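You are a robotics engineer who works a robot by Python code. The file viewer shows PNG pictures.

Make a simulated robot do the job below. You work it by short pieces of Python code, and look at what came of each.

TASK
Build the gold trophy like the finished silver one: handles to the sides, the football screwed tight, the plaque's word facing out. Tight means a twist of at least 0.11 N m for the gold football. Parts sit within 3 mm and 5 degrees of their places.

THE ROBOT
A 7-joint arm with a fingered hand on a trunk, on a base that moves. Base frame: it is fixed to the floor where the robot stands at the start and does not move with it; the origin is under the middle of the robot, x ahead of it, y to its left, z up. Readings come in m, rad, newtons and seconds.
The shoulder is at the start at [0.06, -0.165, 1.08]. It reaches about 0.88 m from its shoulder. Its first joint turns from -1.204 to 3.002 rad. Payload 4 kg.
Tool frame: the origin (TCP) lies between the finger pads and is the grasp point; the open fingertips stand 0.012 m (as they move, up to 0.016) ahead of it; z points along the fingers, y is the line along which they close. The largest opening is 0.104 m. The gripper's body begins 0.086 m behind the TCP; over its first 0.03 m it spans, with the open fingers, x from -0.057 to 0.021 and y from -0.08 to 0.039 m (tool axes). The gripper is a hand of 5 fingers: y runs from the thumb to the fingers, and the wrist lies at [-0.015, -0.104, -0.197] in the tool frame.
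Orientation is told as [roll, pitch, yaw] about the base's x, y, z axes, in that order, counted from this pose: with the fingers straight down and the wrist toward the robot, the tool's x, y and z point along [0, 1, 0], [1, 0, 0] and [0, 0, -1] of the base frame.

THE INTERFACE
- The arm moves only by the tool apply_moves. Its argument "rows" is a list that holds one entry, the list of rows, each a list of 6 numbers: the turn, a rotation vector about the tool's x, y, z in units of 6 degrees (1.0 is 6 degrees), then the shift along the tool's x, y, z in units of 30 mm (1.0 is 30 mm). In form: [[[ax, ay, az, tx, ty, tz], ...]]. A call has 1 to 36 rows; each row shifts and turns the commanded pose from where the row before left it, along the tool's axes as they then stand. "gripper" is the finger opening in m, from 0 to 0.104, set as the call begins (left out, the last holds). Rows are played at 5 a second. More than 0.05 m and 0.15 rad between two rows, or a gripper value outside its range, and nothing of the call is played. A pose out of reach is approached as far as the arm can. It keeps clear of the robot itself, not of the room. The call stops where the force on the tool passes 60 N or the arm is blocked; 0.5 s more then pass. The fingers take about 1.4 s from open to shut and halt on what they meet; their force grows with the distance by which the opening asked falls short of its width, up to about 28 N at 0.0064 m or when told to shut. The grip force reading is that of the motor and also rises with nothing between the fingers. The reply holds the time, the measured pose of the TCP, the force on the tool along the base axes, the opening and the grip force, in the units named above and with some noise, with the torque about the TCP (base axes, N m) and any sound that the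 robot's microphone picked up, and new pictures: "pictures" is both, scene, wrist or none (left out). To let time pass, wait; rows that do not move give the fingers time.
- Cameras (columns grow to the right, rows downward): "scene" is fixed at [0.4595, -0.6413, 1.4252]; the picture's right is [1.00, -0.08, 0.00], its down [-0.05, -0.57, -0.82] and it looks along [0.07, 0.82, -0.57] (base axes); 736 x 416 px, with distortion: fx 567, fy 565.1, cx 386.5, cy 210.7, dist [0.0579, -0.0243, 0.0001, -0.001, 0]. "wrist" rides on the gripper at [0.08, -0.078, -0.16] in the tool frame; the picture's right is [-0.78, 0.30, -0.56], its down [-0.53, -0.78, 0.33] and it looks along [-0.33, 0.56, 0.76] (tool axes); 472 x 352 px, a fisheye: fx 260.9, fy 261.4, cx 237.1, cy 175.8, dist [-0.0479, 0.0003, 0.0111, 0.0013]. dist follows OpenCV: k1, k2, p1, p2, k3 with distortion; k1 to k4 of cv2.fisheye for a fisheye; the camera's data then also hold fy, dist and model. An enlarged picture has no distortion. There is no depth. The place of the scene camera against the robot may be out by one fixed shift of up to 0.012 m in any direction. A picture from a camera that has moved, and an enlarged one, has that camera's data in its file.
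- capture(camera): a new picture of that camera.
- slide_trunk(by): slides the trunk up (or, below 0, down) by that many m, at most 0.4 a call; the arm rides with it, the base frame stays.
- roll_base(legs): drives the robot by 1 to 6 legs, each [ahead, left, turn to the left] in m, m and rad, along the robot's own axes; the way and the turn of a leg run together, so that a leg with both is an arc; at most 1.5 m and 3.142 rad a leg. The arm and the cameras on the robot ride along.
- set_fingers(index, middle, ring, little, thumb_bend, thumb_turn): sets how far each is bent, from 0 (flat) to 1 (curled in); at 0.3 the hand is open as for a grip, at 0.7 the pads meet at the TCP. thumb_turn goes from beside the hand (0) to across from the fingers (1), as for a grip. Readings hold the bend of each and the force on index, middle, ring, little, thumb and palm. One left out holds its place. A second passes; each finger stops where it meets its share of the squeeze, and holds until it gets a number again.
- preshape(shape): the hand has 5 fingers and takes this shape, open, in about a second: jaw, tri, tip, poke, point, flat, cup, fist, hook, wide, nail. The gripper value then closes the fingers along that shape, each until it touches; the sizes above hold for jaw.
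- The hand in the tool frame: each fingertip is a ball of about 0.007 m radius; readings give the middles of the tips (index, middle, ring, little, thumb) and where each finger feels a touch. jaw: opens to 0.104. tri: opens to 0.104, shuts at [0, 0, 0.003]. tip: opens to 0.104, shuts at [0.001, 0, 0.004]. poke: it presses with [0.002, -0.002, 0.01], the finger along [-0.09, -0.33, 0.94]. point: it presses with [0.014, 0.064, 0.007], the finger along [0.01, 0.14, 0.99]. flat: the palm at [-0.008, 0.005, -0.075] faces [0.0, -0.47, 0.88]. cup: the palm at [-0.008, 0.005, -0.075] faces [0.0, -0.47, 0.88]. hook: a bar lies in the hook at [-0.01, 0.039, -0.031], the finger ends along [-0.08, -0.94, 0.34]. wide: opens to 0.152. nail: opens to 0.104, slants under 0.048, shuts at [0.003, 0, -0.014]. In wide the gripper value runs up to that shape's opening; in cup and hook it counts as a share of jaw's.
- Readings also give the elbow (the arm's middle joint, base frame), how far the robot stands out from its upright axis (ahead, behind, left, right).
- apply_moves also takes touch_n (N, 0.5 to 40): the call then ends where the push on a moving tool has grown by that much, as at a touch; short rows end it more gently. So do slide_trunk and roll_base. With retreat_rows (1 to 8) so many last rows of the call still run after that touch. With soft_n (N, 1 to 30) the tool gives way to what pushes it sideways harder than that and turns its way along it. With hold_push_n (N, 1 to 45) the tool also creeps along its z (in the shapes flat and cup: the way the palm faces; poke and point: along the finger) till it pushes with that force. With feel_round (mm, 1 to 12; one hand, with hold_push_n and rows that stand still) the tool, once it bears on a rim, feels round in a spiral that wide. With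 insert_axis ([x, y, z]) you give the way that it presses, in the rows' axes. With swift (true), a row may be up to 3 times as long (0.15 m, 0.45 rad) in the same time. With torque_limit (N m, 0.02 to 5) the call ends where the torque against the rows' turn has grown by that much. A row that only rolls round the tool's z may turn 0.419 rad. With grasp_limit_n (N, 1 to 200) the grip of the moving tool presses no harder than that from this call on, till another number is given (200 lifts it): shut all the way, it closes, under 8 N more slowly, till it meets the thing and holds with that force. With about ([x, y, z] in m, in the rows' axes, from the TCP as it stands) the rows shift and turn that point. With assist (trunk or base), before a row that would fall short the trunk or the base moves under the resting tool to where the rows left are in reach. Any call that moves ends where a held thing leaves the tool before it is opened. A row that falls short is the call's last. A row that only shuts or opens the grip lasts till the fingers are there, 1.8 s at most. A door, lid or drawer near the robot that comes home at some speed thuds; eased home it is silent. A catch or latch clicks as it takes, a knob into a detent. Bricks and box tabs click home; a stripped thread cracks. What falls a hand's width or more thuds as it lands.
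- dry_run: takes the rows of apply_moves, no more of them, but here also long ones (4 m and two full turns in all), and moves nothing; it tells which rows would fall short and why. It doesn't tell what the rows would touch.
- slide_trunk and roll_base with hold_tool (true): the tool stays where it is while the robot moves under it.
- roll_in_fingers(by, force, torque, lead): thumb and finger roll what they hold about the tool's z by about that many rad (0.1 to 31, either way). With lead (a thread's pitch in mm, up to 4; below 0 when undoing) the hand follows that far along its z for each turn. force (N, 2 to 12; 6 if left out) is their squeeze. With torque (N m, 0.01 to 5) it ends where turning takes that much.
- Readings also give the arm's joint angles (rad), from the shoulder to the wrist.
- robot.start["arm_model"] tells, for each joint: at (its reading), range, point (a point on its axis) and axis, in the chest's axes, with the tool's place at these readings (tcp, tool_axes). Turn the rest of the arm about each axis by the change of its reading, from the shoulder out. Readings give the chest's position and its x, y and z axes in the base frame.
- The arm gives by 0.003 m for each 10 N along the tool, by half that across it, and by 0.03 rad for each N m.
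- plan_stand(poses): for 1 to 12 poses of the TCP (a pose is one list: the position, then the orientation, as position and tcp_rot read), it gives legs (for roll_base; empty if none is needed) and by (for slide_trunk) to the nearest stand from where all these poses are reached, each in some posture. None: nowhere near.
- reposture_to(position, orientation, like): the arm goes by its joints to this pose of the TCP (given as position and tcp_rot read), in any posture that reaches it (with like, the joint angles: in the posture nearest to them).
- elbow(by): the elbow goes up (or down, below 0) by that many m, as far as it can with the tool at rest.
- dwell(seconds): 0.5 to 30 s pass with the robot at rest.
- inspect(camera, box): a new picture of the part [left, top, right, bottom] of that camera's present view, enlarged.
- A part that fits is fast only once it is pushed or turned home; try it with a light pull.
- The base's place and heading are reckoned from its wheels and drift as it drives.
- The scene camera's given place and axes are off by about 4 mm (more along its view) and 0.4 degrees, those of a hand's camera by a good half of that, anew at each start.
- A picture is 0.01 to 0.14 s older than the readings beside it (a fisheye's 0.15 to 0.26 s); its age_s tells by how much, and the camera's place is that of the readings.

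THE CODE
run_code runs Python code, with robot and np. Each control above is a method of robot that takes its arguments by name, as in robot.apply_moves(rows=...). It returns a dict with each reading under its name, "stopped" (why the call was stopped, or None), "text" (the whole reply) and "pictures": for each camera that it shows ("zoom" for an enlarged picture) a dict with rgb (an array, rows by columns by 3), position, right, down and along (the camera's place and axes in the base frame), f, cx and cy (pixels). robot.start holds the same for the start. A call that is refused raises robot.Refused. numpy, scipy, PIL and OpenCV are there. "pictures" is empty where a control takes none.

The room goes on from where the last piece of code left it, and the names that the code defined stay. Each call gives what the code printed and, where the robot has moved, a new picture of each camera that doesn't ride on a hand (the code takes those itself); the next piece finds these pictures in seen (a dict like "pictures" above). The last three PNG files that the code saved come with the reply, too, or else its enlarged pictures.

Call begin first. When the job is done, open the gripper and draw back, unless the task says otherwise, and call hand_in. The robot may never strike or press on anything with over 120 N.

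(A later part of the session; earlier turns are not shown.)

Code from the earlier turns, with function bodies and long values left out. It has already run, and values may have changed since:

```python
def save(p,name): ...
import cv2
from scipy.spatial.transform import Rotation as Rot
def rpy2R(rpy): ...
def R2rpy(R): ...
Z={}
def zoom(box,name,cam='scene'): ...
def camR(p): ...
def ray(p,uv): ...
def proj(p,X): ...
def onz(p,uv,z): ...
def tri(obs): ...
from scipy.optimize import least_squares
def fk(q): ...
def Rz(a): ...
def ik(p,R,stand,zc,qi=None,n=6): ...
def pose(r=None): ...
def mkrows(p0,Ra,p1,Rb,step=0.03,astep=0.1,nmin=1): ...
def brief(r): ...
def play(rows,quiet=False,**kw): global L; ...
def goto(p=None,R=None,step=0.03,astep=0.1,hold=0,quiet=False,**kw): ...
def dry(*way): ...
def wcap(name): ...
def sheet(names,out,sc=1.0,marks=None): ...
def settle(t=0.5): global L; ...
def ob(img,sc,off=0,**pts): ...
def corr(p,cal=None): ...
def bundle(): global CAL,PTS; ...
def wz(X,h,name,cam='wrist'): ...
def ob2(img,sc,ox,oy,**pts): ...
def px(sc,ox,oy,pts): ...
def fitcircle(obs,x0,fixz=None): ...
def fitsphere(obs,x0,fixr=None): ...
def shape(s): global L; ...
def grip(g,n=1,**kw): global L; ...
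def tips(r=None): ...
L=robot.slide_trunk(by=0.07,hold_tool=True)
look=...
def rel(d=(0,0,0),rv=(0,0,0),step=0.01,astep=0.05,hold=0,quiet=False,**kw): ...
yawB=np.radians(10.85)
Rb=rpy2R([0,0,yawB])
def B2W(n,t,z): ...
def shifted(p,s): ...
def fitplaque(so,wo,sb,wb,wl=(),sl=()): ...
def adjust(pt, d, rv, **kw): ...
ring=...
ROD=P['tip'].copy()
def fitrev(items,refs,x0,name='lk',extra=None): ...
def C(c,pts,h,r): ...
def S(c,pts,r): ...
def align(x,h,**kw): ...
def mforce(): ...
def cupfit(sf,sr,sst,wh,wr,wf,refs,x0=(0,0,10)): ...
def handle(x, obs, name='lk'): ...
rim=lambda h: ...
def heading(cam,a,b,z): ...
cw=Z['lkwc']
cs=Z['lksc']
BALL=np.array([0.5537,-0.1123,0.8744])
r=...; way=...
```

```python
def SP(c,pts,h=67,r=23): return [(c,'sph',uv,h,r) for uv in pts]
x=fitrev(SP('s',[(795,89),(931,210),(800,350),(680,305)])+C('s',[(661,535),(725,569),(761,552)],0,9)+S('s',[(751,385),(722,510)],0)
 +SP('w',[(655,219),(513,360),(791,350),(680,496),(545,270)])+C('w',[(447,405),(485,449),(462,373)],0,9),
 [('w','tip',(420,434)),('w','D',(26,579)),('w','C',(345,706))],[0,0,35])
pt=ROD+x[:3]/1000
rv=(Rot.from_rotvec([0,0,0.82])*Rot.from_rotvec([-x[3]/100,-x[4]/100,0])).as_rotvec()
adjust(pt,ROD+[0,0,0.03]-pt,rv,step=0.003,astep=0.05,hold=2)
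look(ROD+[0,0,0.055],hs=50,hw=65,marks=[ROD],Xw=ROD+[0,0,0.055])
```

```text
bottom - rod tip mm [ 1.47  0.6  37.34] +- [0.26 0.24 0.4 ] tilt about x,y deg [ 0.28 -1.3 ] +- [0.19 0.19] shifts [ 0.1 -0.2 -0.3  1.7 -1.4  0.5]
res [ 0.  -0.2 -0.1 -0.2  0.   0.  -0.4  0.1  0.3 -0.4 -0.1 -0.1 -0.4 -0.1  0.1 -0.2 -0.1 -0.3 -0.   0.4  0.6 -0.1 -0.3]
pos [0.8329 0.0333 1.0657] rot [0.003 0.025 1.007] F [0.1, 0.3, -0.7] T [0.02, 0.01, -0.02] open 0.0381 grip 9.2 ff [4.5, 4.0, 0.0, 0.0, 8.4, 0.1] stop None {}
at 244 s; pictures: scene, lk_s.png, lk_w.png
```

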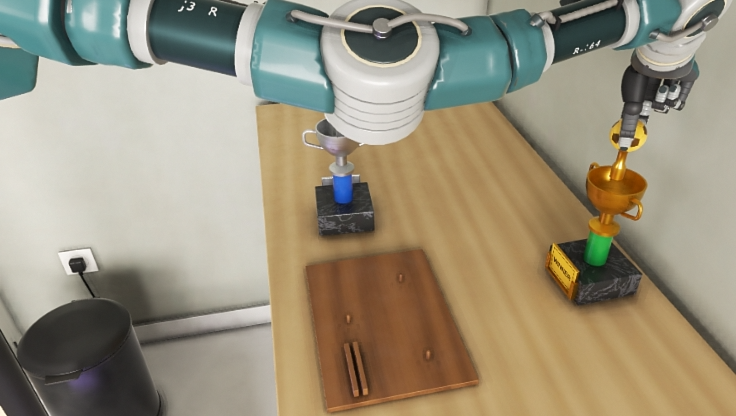

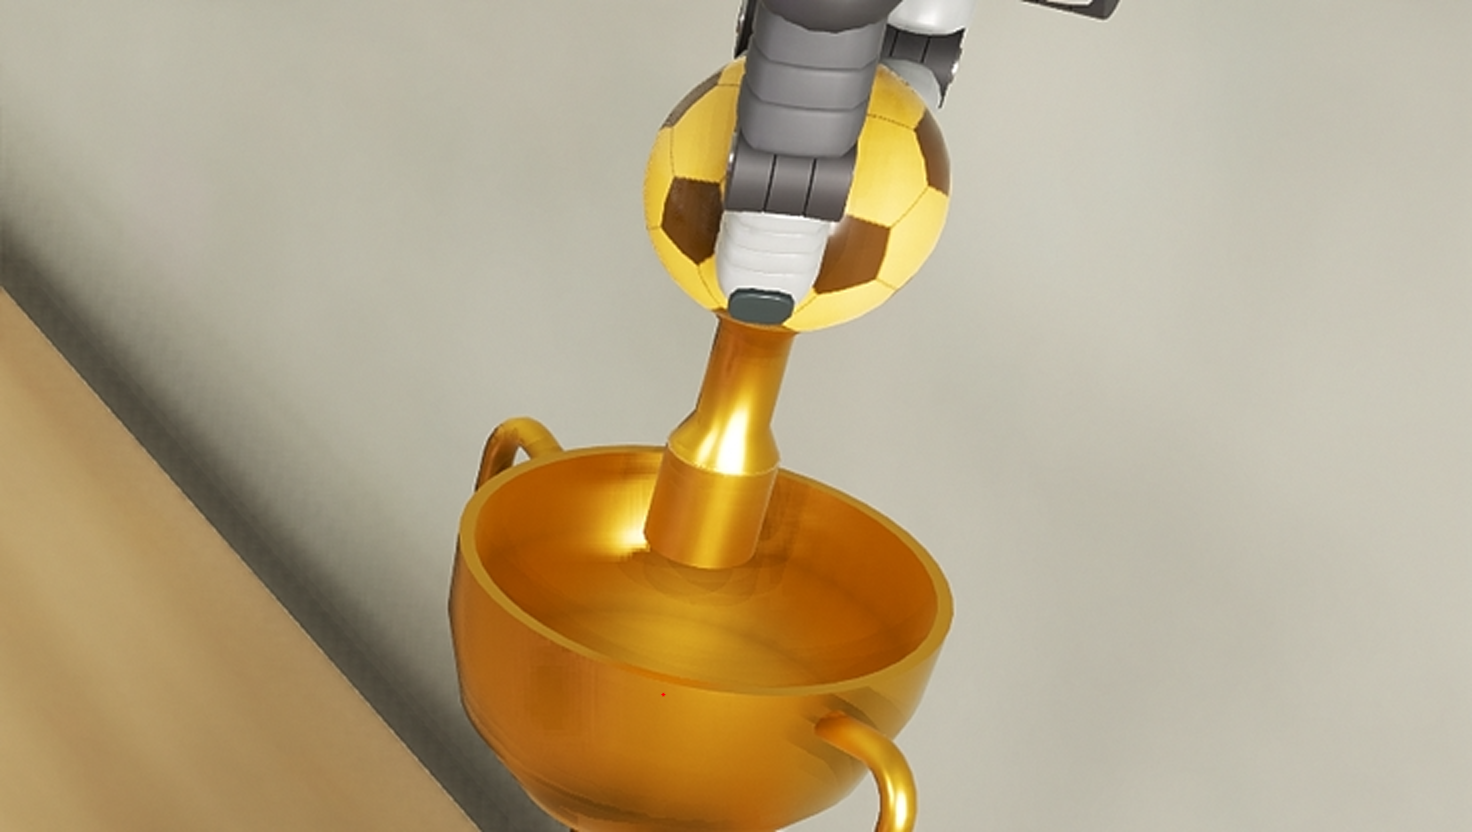

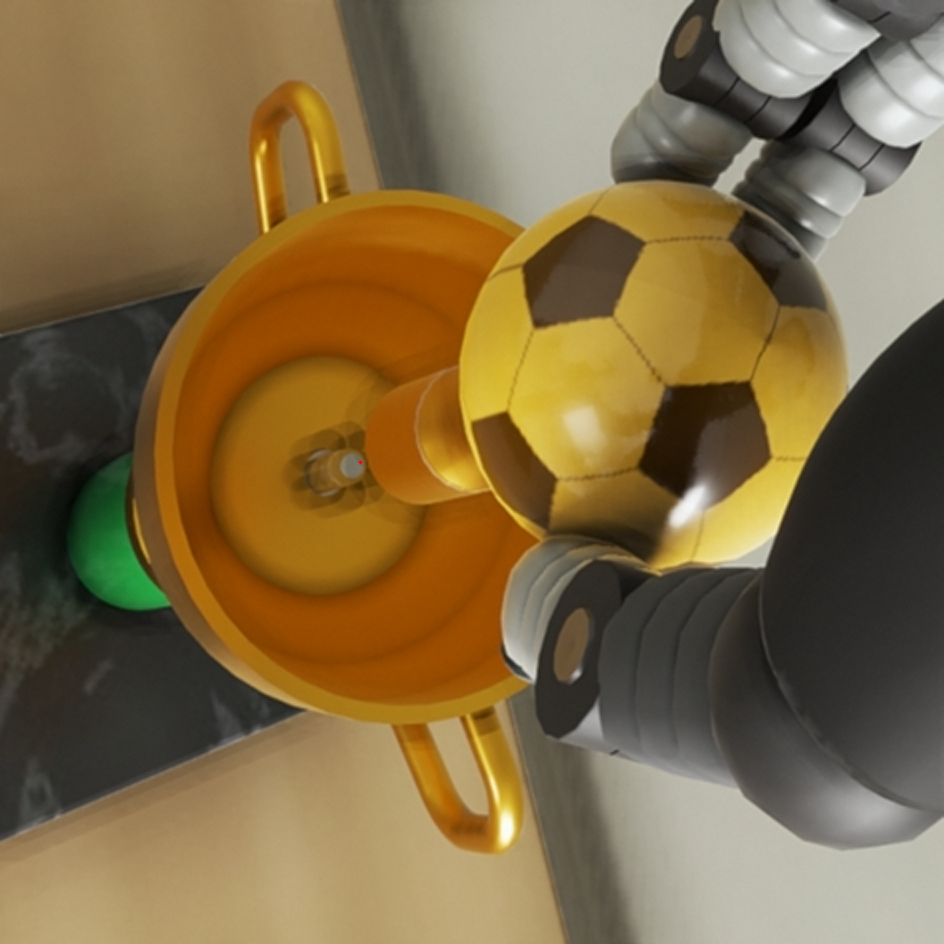

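```python
x=fitrev(SP('s',[(643,190),(951,190),(810,332),(700,85),(690,298),(900,290)])+C('s',[(644,532),(712,569),(754,552)],0,9)+S('s',[(743,375),(712,505)],0)
 +SP('w',[(655,180),(459,380),(847,370),(690,568),(510,245)])+C('w',[(364,440),(420,504),(385,395),(380,485)],0,9),
 [('w','tip',(352,465))],[0,0,30])
cw=shifted(Z['lkwc'],x[8:11]/1000);cs=Z['lksc']
hs_=tri([(cs,px(2,0,0,[(522,430)])[0]),(cw,px(2,0,0,[(297,100)])[0])]);print('handle knee',hs_)
Z['tmpw']=cw
def fitcircle2(obs,x0):
    def f(x): return np.concatenate([np.linalg.norm(np.atleast_2d(onz(c,uv,x[2]))[:,:2]-x[:2],axis=1)-x[3] for c,uv in obs])*1000
    s=least_squares(f,x0,x_scale=0.001);return s.x,s.fun.round(1)
RIM,res=fitcircle2([(cw,px(2,0,0,[(390,190),(156,450),(410,725),(230,265),(230,655),(500,214)])),(cs,px(2,0,0,[(460,525),(953,608),(630,446),(790,696),(600,660)]))],[0.833,0.033,0.989,0.04]);print(RIM,res)
FL,res=fitcircle2([(cw,px(2,0,0,[(320,357),(213,480),(325,594),(405,552)]))],[0.833,0.033,0.95,0.02]);print(FL,res)
align(x,0.005)
look(ROD+[0,0,0.04],hs=50,hw=65,marks=[ROD]+ring(RIM[:3],RIM[3],24),Xw=ROD+[0,0,0.03])
```

```text
bottom - rod tip mm [-0.94  0.09 30.64] +- [0.33 0.3  0.49] tilt about x,y deg [-0.04  0.63] +- [0.2  0.18] shifts [-0.4 -0.  -0.2  1.2  0.3  0.8]
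res [-0.  -0.1  0.1 -0.3  0.  -0.2 -0.1 -0.3 -0.1  0.3  0.4 -0.1  0.   0.1 -0.2 -0.1  0.1  0.1  0.1  0.1  0.  -0.1]
handle knee (array([0.8233, 0.0895, 0.9834]), array([0.0017, 0.0017]))
[0.8339 0.0328 0.9898 0.04  ] [ 0.3  0.1 -0.   0.2  0.6  0.1 -0.3 -0.1 -0.4  0.2 -0.7]
[0.7266 0.0153 1.2299 0.    ] [ 0. -0.  0. -0.]
pos [0.8332 0.0314 1.0391] rot [-0.008  0.019  1.007] F [0.3, 0.4, -0.4] T [0.03, 0.03, 0.01] open 0.0383 grip 8.7 ff [4.1, 3.8, 0.0, 0.0, 8.4, 0.0] stop None {}
at 248 s; pictures: scene, lk_s.png, lk_w.png
```

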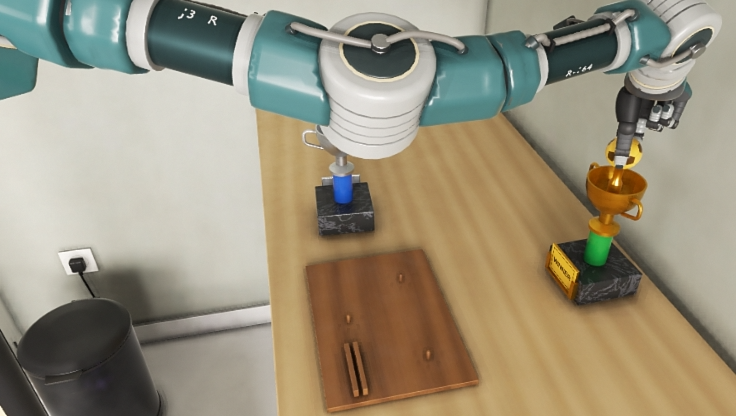

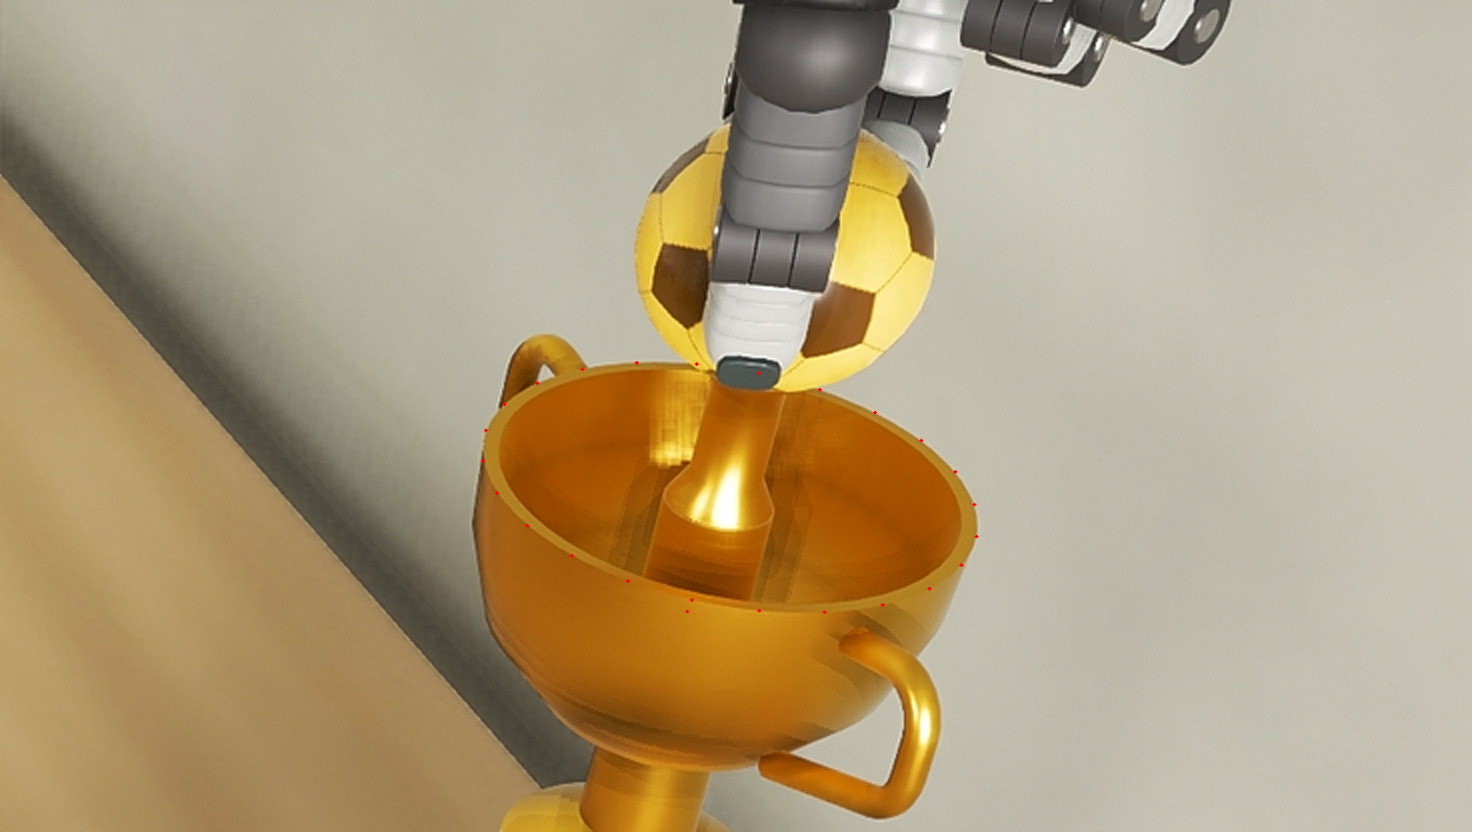

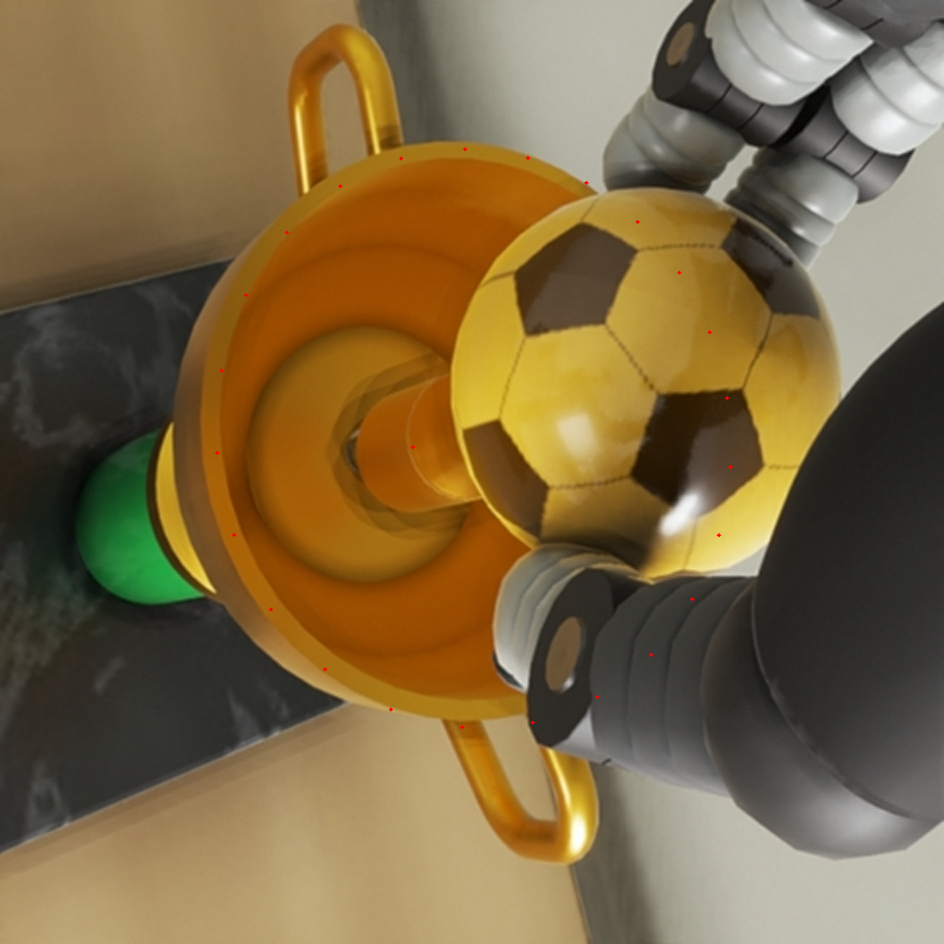

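```python
def anchor_wrist(rimpts):
    cw=Z['lkwc']
    def f(s): return np.r_[(np.linalg.norm(onz(shifted(cw,s/1000),px(2,0,0,rimpts),RIM[2])[:,:2]-RIM[:2],axis=1)-RIM[3])*1000/0.25,s/1.5]
    s=least_squares(f,np.zeros(3));c=shifted(cw,s.x/1000);print('wrist shift',s.x.round(2),(s.fun[:-3]*.25).round(1))
    return [('w','tip',tuple(proj(c,ROD)*2+0.5))]*3
refs=anchor_wrist([(460,141),(200,420),(460,720),(280,225),(260,612),(580,182),(380,700)])
x=fitrev(SP('s',[(635,255),(935,255),(800,390),(690,152),(680,358),(885,350)])+S('s',[(735,440),(708,555)],0)
 +SP('w',[(648,187),(451,388),(840,378),(683,576),(502,253)])+C('w',[(356,447),(412,512),(377,403),(372,493)],0,9),refs,[0,0,5])
```

```text
wrist shift [ 1.33 -1.15  1.2 ] [ 0.4  0.3 -0.  -0.6  0.4 -0.1 -0.4]
bottom - rod tip mm [-0.3  -1.97  4.79] +- [0.3  0.24 0.5 ] tilt about x,y deg [-0.22 -0.14] +- [0.21 0.21] shifts [-0.1 -0.2 -0.1  1.4 -1.1  0.9]
res [-0.1 -0.2 -0.3 -0.6  0.1 -0.6  0.1  0.3 -0.2 -0.   0.1 -0.1 -0.2  0.1 -0.   0.1  0.  -0.   0.  -0.   0.  -0.   0. ]
at 248 s; pictures: none, as the robot has not moved
```

```python
align(x,0.003)
look(ROD+[0,0,0.04],hs=50,hw=65,marks=[ROD]+ring(RIM[:3],RIM[3],24),Xw=ROD+[0,0,0.03])
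```

```text
pos [0.8332 0.0315 1.0363] rot [-0.008  0.019  1.007] F [0.5, -0.7, -0.3] T [0.01, -0.01, 0.02] open 0.0383 grip 9.3 ff [3.9, 3.7, 0.0, 0.0, 8.4, 0.0] stop None {}
at 249 s; pictures: scene, lk_s.png, lk_w.png
```

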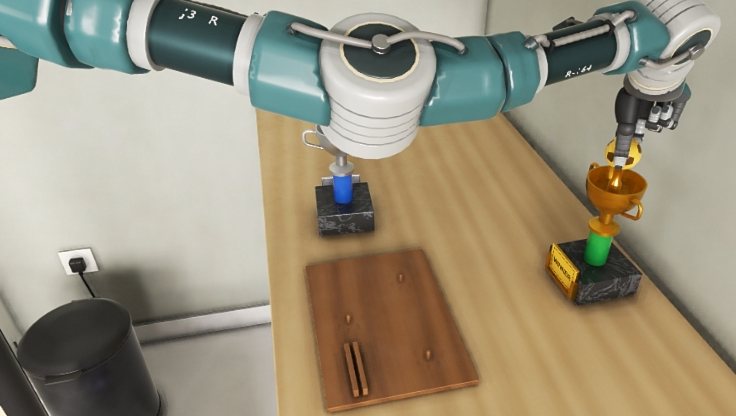

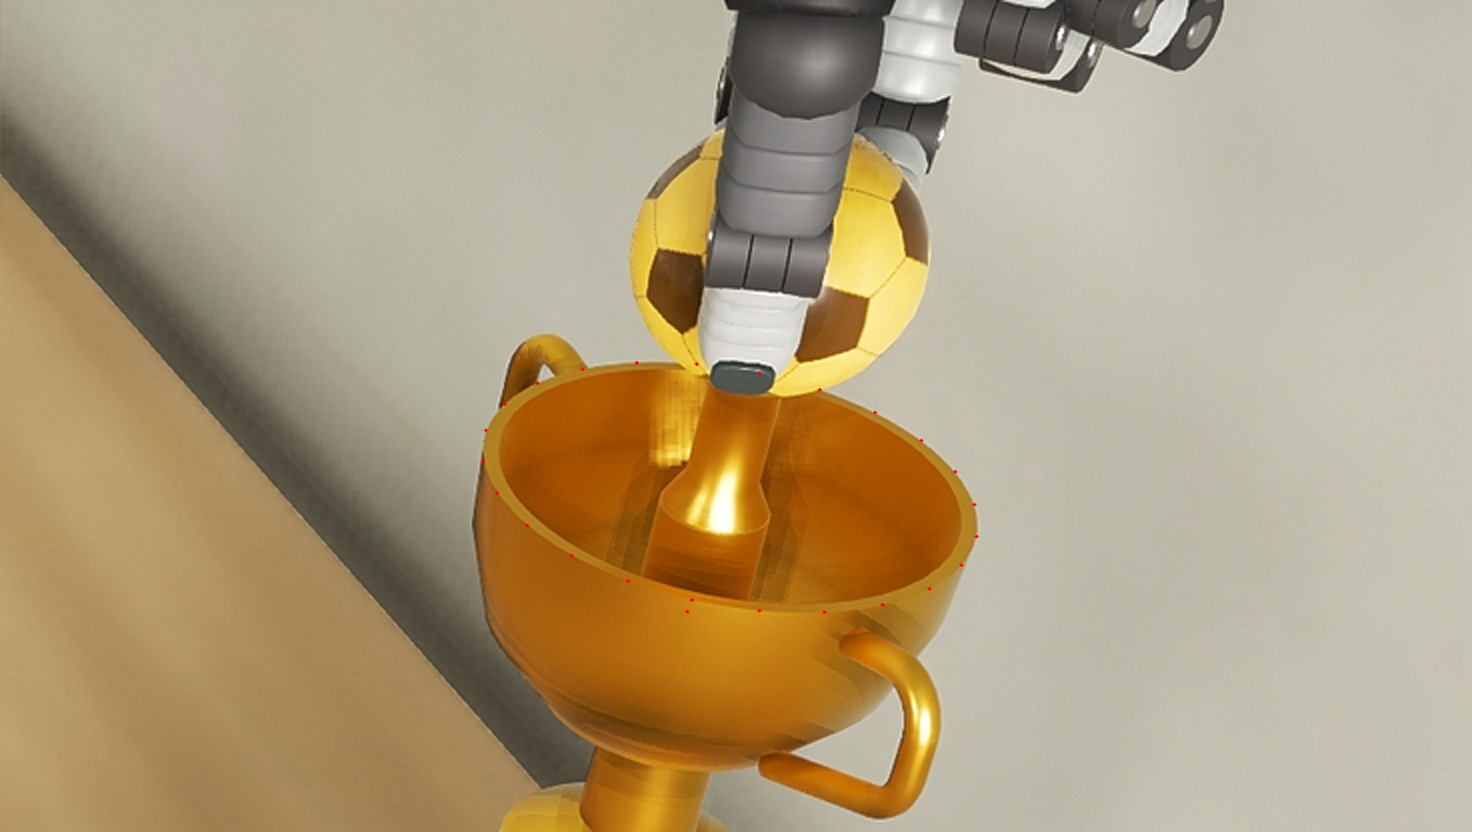

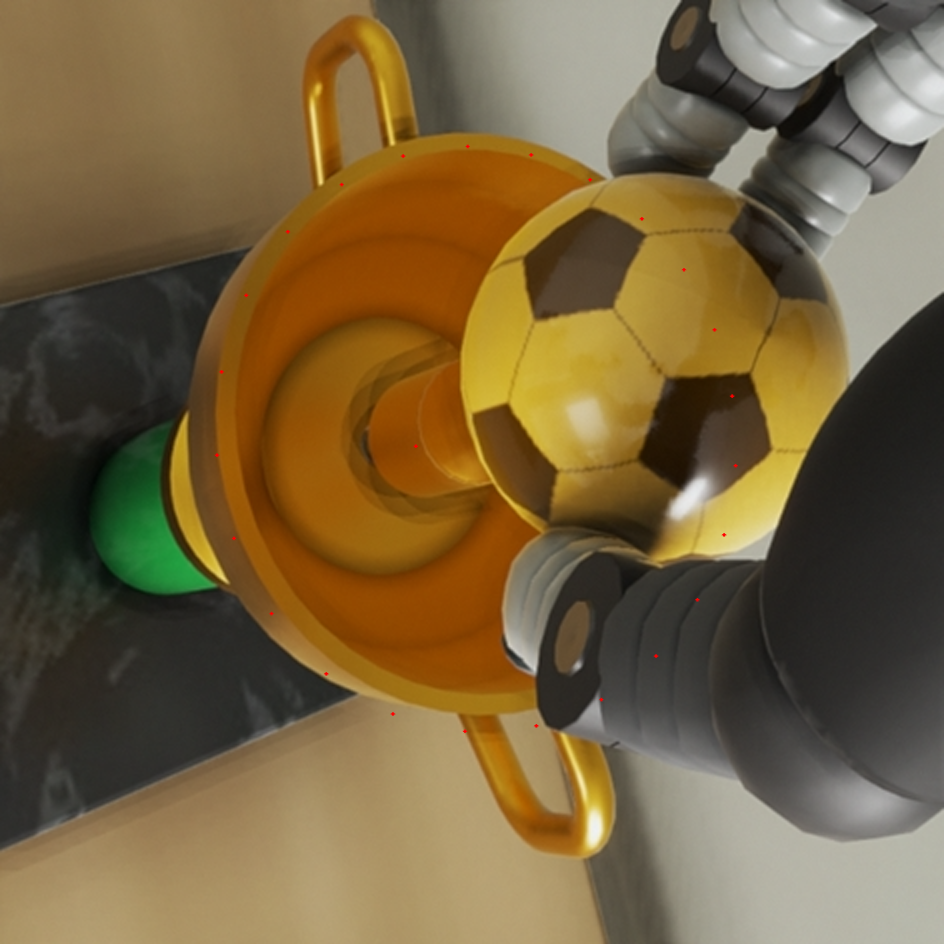

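```python
refs=anchor_wrist([(475,133),(215,410),(475,714),(295,216),(273,603),(598,175),(395,693)])
x=fitrev(SP('s',[(629,259),(929,259),(794,395),(684,156),(674,362),(879,354)])+S('s',[(730,445),(705,558)],0)
 +SP('w',[(657,172),(460,373),(849,363),(692,561),(511,238)])+C('w',[(368,430),(424,495),(389,386),(384,476)],0,9),refs,[0,0,3])
if np.linalg.norm(x[:2])<1.3:
    align(x,0.002,quiet=True)
    z0=L['position'][2]
    rel([0,0,-0.012],step=0.0006,touch_n=2.0,hold=2);print(mforce(),z0-L['position'][2],L['touch'])
    look(ROD+[0,0,0.04],hs=50,hw=65,marks=[ROD]+ring(RIM[:3],RIM[3],24),Xw=ROD+[0,0,0.03])
```

```text
wrist shift [-0.63 -2.    1.06] [ 0.3  0.2 -0.  -0.5  0.4 -0.1 -0.5]
bottom - rod tip mm [ 0.19 -0.48  3.29] +- [0.3  0.23 0.49] tilt about x,y deg [ 0.04 -0.66] +- [0.21 0.21] shifts [-0.  -0.1 -0.1 -0.2 -1.9  0.1]
res [-0.1 -0.1 -0.2 -0.5  0.1 -0.6  0.1  0.4 -0.2 -0.   0.1 -0.1 -0.2  0.1 -0.   0.1  0.  -0.1 -0.  -0.1 -0.  -0.1 -0. ]
pos [0.8333 0.0339 1.0235] rot [0.001 0.025 1.009] F [2.0, 0.2, -0.4] T [0.01, -0.01, 0.04] open 0.0383 grip 9.1 ff [4.7, 5.4, 0.0, 0.0, 8.7, 0.0] stop stopped in row 22: the force on the tool changed by as much as was asked; the commanded pose now lies on the row's line, as far along as the tool got {}
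[ 1.61 -0.21 -1.31] 0.012199999999999989 [[0.0069, 0.0205, 0.0039], [-0.007, 0.022, 0.0045], None, None, [-0.0003, -0.0247, 0.0033]]
at 255 s; pictures: scene, lk_s.png, lk_w.png
```

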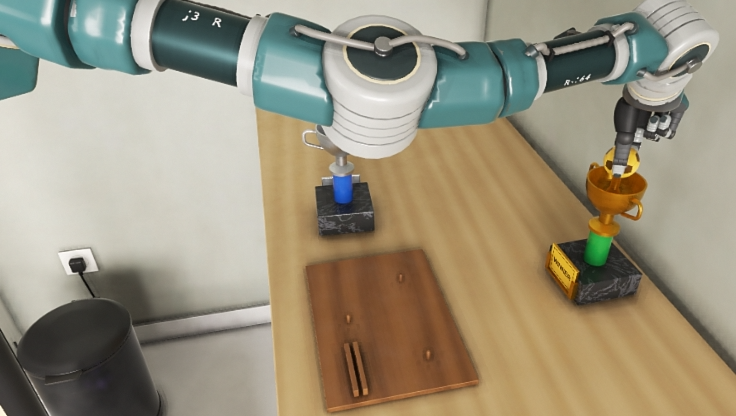

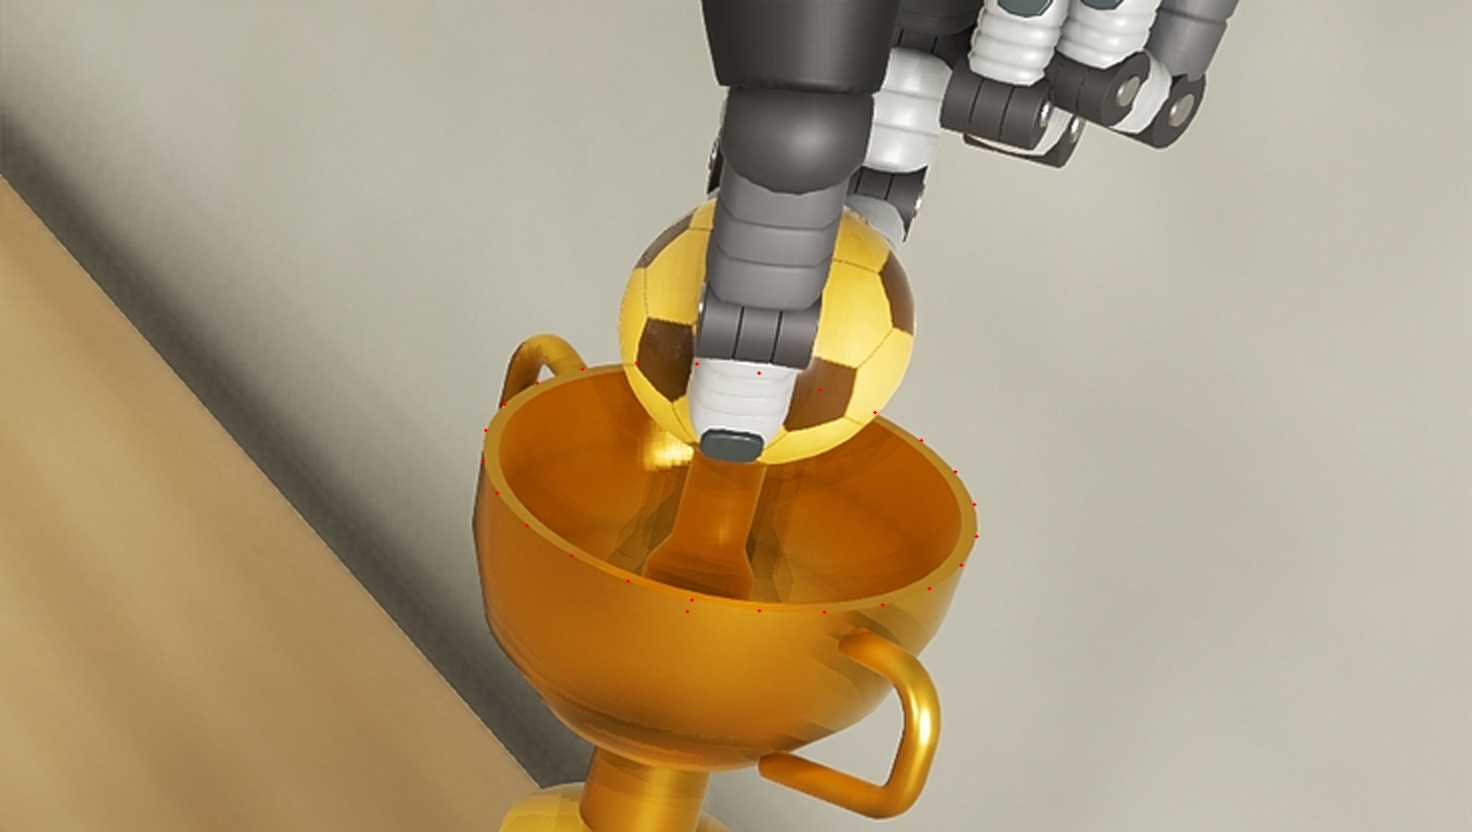

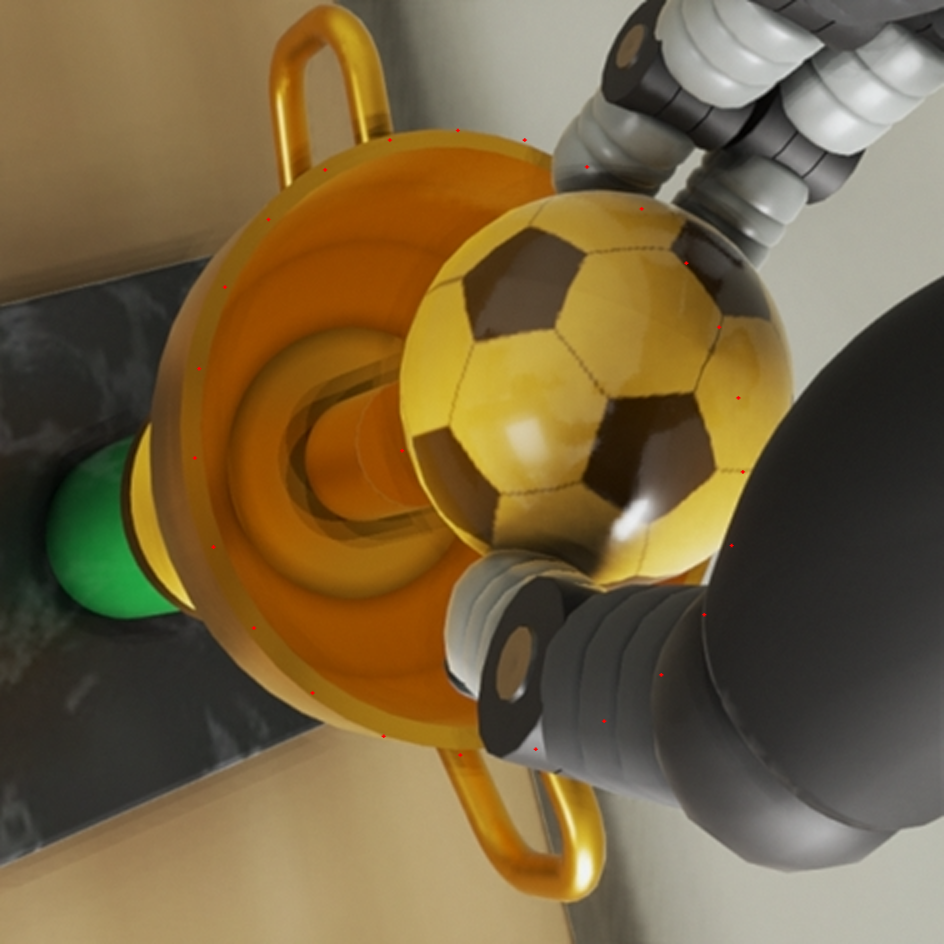

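```python
refs=anchor_wrist([(455,129),(181,430),(455,748),(270,212),(245,630),(545,152),(370,725)])
x=fitrev(SP('s',[(619,325),(915,322),(775,464),(672,224),(662,428),(866,422)])+S('s',[(720,500)],0)
 +SP('w',[(602,190),(399,392),(793,380),(636,583),(450,258)])+C('w',[(305,455),(360,520),(326,411),(321,500)],0,9),refs,[0,0,-10])
def ft(n=3):
    Fs=[];Ts=[]
    for i in range(n):
        settle(0.5);Fs.append(L.get('mean force',L['wrist_force']));Ts.append(L['wrist_torque'])
    return np.mean(Fs,0).round(2),np.mean(Ts,0).round(3)
print(ft(),L['position'])
rel([0.0005,0,-0.0015],step=0.0004,touch_n=2.5,hold=1);print(ft(),L['position'])
```

```text
wrist shift [ 0.23 -0.7   2.64] [ 0.2  0.3 -0.1 -0.6  0.3 -0.1 -0.4]
bottom - rod tip mm [  0.28  -0.15 -10.8 ] +- [0.32 0.24 0.5 ] tilt about x,y deg [-0.49  0.31] +- [0.22 0.24] shifts [-0.3 -0.2 -0.4  0.7 -0.6  1.8]
res [-0.2 -0.1 -0.  -0.2 -0.  -0.5  0.1 -0.2  0.1 -0.1 -0.2 -0.2  0.1 -0.  -0.  -0.  -0.  -0.  -0.  -0.  -0.  -0. ]
(array([ 1.38, -0.38, -1.22]), array([-0.007, -0.007,  0.007])) [0.8333, 0.0339, 1.0236]
pos [0.8335 0.0339 1.0233] rot [0.001 0.025 1.009] F [2.2, -1.4, 1.4] T [-0.01, 0.01, 0.02] open 0.0382 grip 9.0 ff [4.5, 5.0, 0.0, 0.0, 8.8, 0.0] stop stopped in row 5: the force on the tool changed by as much as was asked; the commanded pose now lies on the row's line, as far along as the tool got {}
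(array([ 2.15, -0.92,  1.26]), array([-0.017,  0.   ,  0.023])) [0.8335, 0.0339, 1.0233]
at 260 s; pictures: scene
```

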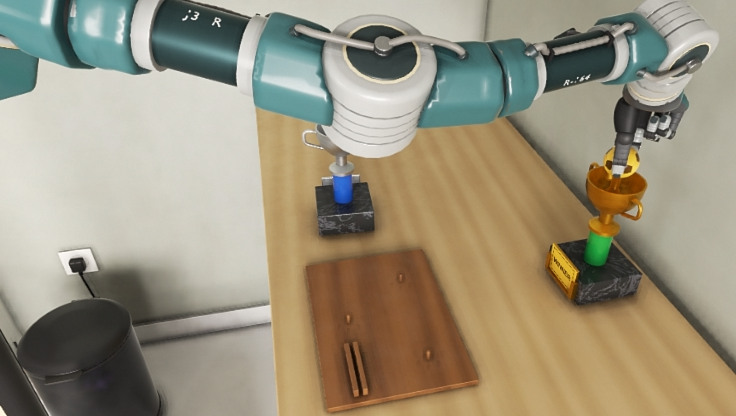

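```python
BT=np.array([0,-0.0012,0.0035])
def spin(a,dz=0,astep=0.06,**kw):
    # turn about the vertical through the ball's centre (a<0: clockwise from above)
    p0,Ra=pose();n=int(np.ceil(abs(a)/astep));c=p0+Ra@BT;rows=[];p=p0;R=Ra
    for i in range(1,n+1):
        Q=Rz(a*i/n);p1=c+Q@(p0-c)+[0,0,dz*i/n];R1=Q@Ra
        rows+=mkrows(p,R,p1,R1,1,1);p,R=p1,R1
    return play(rows,True,**kw)
def relax(F,fz=1.0,k=0.0003,kz=0.0004):
    d=np.r_[np.where(np.abs(F[:2])>0.5,F[:2]*k,0),(F[2]-fz)*kz if abs(F[2]-fz)>0.7 else 0]
    d=np.clip(d,-0.0012,0.0012)
    if np.any(d): rel(d,step=0.001,quiet=True)
F,T=ft(1);relax(F);F,T=ft(2);print(F,T)
for i in range(5):
    spin(-0.36,dz=-0.00006,torque_limit=0.12);st=L['stopped']
    F,T=ft(2);print(L['tcp_rot'],L['position'],F,T,L['finger forces'],st)
    if st or np.linalg.norm(F)>8:break
    relax(F)
look(ROD+[0,0,0.0],hs=60,hw=80,marks=[ROD]+ring(RIM[:3],RIM[3],24),Xw=ROD+[0,0,0.03])
```

```text
[ 0.12 -1.16  1.08] [-0.02  0.   -0.03]
[0.005, 0.026, 0.652] [0.8352, 0.0333, 1.0224] [ 0.76 -0.42  0.56] [ 0.     0.035 -0.005] [4.1, 4.4, 0.0, 0.0, 8.5, 0.1] None
[0.0, 0.025, 0.289] [0.8357, 0.0329, 1.0234] [-2.41 -0.26 -0.32] [0.   0.02 0.03] [3.9, 4.6, 0.1, 0.0, 9.7, 0.0] None
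[0.005, 0.026, -0.07] [0.8348, 0.0328, 1.0234] [1.11 0.36 1.98] [-0.005 -0.01   0.02 ] [4.8, 5.4, 0.0, 0.1, 8.6, 0.1] None
[0.007, 0.021, -0.432] [0.8359, 0.0322, 1.0227] [0.04 0.26 2.17] [ 0.01  -0.025  0.025] [4.1, 4.6, 0.1, 0.1, 9.1, 0.0] None
[0.002, 0.022, -0.792] [0.834, 0.0302, 1.0242] [-0.69  2.27 -1.65] [ 0.005 -0.045 -0.03 ] [3.4, 3.8, 0.0, 0.1, 9.5, 0.1] None
at 277 s; pictures: scene, lk_s.png, lk_w.png
```

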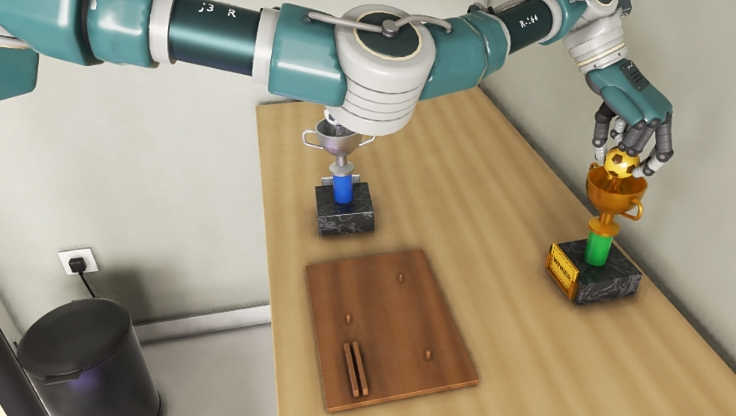

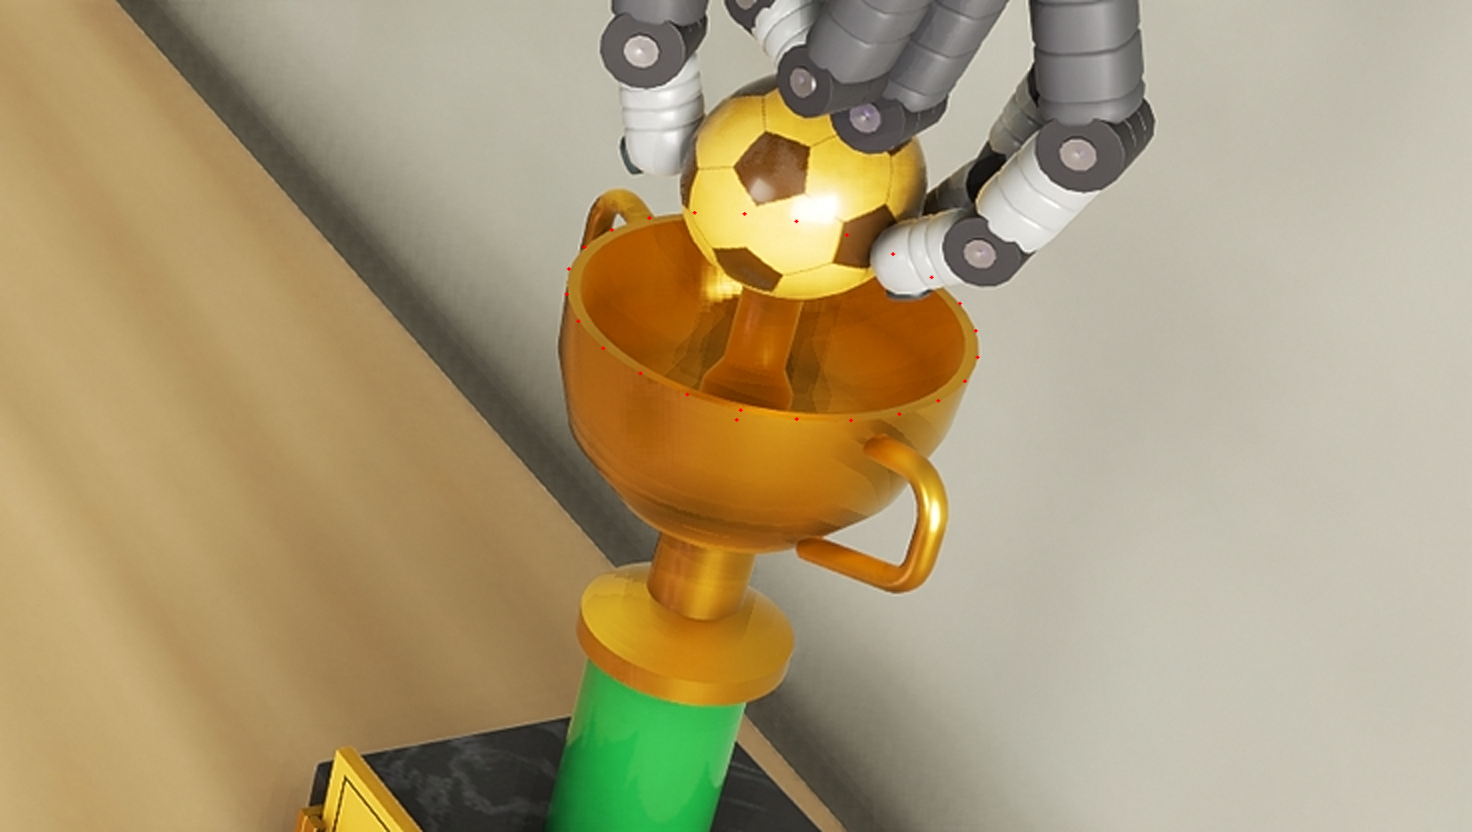

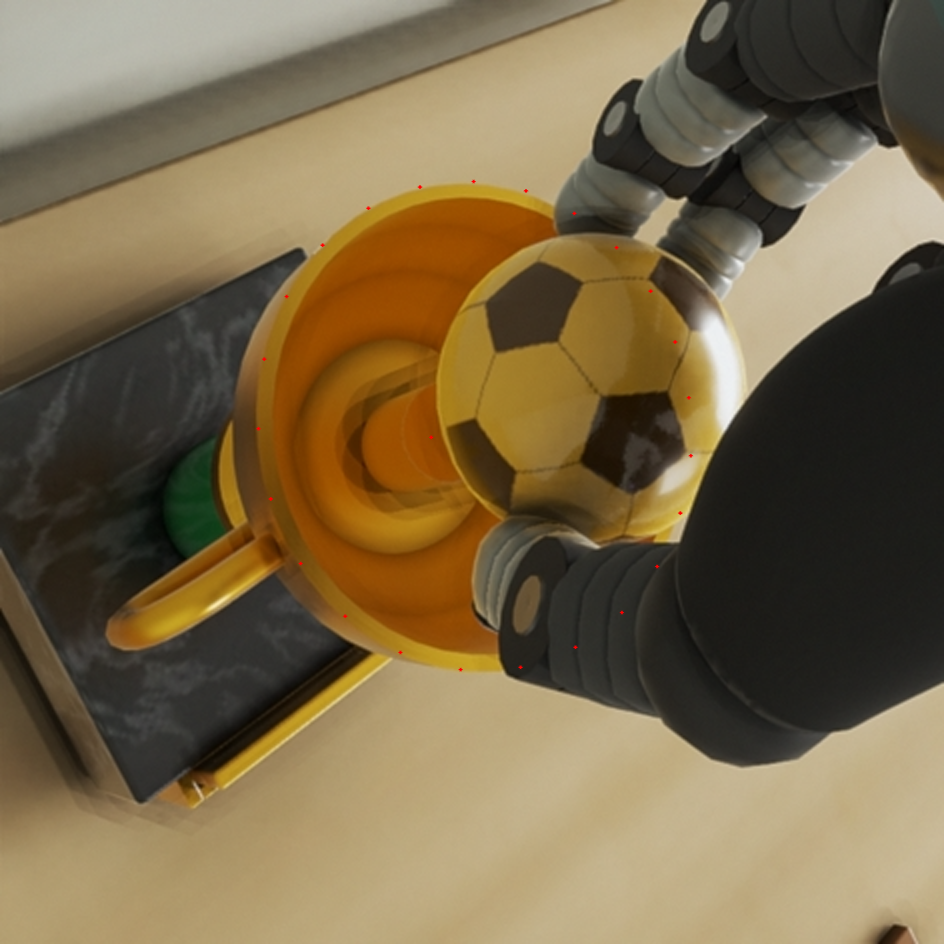

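```python
HB=[570,140,670,260]
def hshot():
    return robot.inspect(camera='scene',box=HB)['pictures']['zoom']
def goldmask(p):
    a=np.asarray(p['rgb']).astype(float);return np.clip((a[...,0]-a[...,2]-25)/50,0,1)
H0=hshot();cH=corr(H0)
def hpt(deg): 
    a=yawB-np.pi/2+np.radians(deg);return np.array([RIM[0]+0.0585*np.cos(a),RIM[1]+0.0585*np.sin(a),0.968])
u0=proj(cH,hpt(0));du=proj(cH,hpt(1))-u0;print(u0,du)
def hangle(p=None):
    p=hshot() if p is None else p
    u,v=int(u0[0]),int(u0[1]);t=goldmask(H0)[v-12:v+22,u-14:u+18].astype(np.float32);m=goldmask(p)[v-42:v+52,u-54:u+58].astype(np.float32)
    r=cv2.matchTemplate(cv2.resize(m,None,fx=4,fy=4),cv2.resize(t,None,fx=4,fy=4),cv2.TM_SQDIFF);mn,_,l,_=cv2.minMaxLoc(r)
    d=np.array([l[0]/4-40,l[1]/4-30]);return round(float(d@du/(du@du)),2),d,round(mn,0)
def regrip(yaw=1.0,g=9):
    grip(0.062,3)
    # wind back round the rod's axis, keeping the ball's place in the hand
    p0,Ra=pose();R1=rpy2R([0,0.0,yaw]);tg=np.array([ROD[0]+0.0006,ROD[1]+0.0002,ZB])-R1@BT
    goto(tg,R1,astep=0.1,quiet=True,touch_n=4,hold=1)
    if L['stopped']:return False
    grip(0.0,5,grasp_limit_n=g)
    F,T=ft(1);relax(F,fz=0.5);print(' regrip',L['position'],F,L['finger forces'],[None if t is None else t for t in L['touch']])
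    return True
def stroke(n=3,a=-0.6,lim=0.09):
    tot=0
    for i in range(n):
        y0=L['tcp_rot'][2];spin(a,dz=a/6.283*0.001,astep=0.06,torque_limit=lim);st=L['stopped'];tot+=L['tcp_rot'][2]-y0
        F,T=ft(2);print('  ',L['tcp_rot'][2],L['position'],F,T,st)
        if st or np.linalg.norm(F)>8:return tot,True
        relax(F,fz=0.5)
    return tot,False
ZB=1.0193
print(hangle())
TOT=-1.8
if regrip():
    t,end=stroke();TOT+=t;print(TOT,end,hangle())
look(ROD+[0,0,0.0],hs=60,hw=80,marks=[ROD]+ring(RIM[:3],RIM[3],24),Xw=ROD+[0,0,0.03])
```

```text
[430.4811 261.6864] [ 2.267 -0.423]
(0.0, array([0., 0.]), 1.0)
 regrip [0.8356, 0.0334, 1.022] [ 1.85  1.57 -0.26] [3.5, 4.0, 0.0, 0.0, 9.4, 0.0] [[0.0083, 0.0198, 0.0039], [-0.0072, 0.0188, 0.0039], None, None, [-0.0001, -0.0247, 0.0025]]
   0.404 [0.8371, 0.0334, 1.0226] [-0.49 -1.26 -3.22] [ 0.005 -0.01   0.025] None
   -0.197 [0.8369, 0.0321, 1.0206] [-0.34 -2.39  0.06] [ 0.005 -0.02   0.02 ] None
   -0.799 [0.8356, 0.0305, 1.0208] [-1.   -1.39 -0.13] [ 0.005 -0.025  0.025] None
-3.599 False (-0.17, array([-0.5, -0.5]), 12.0)
at 299 s; pictures: scene, lk_s.png, lk_w.png
```

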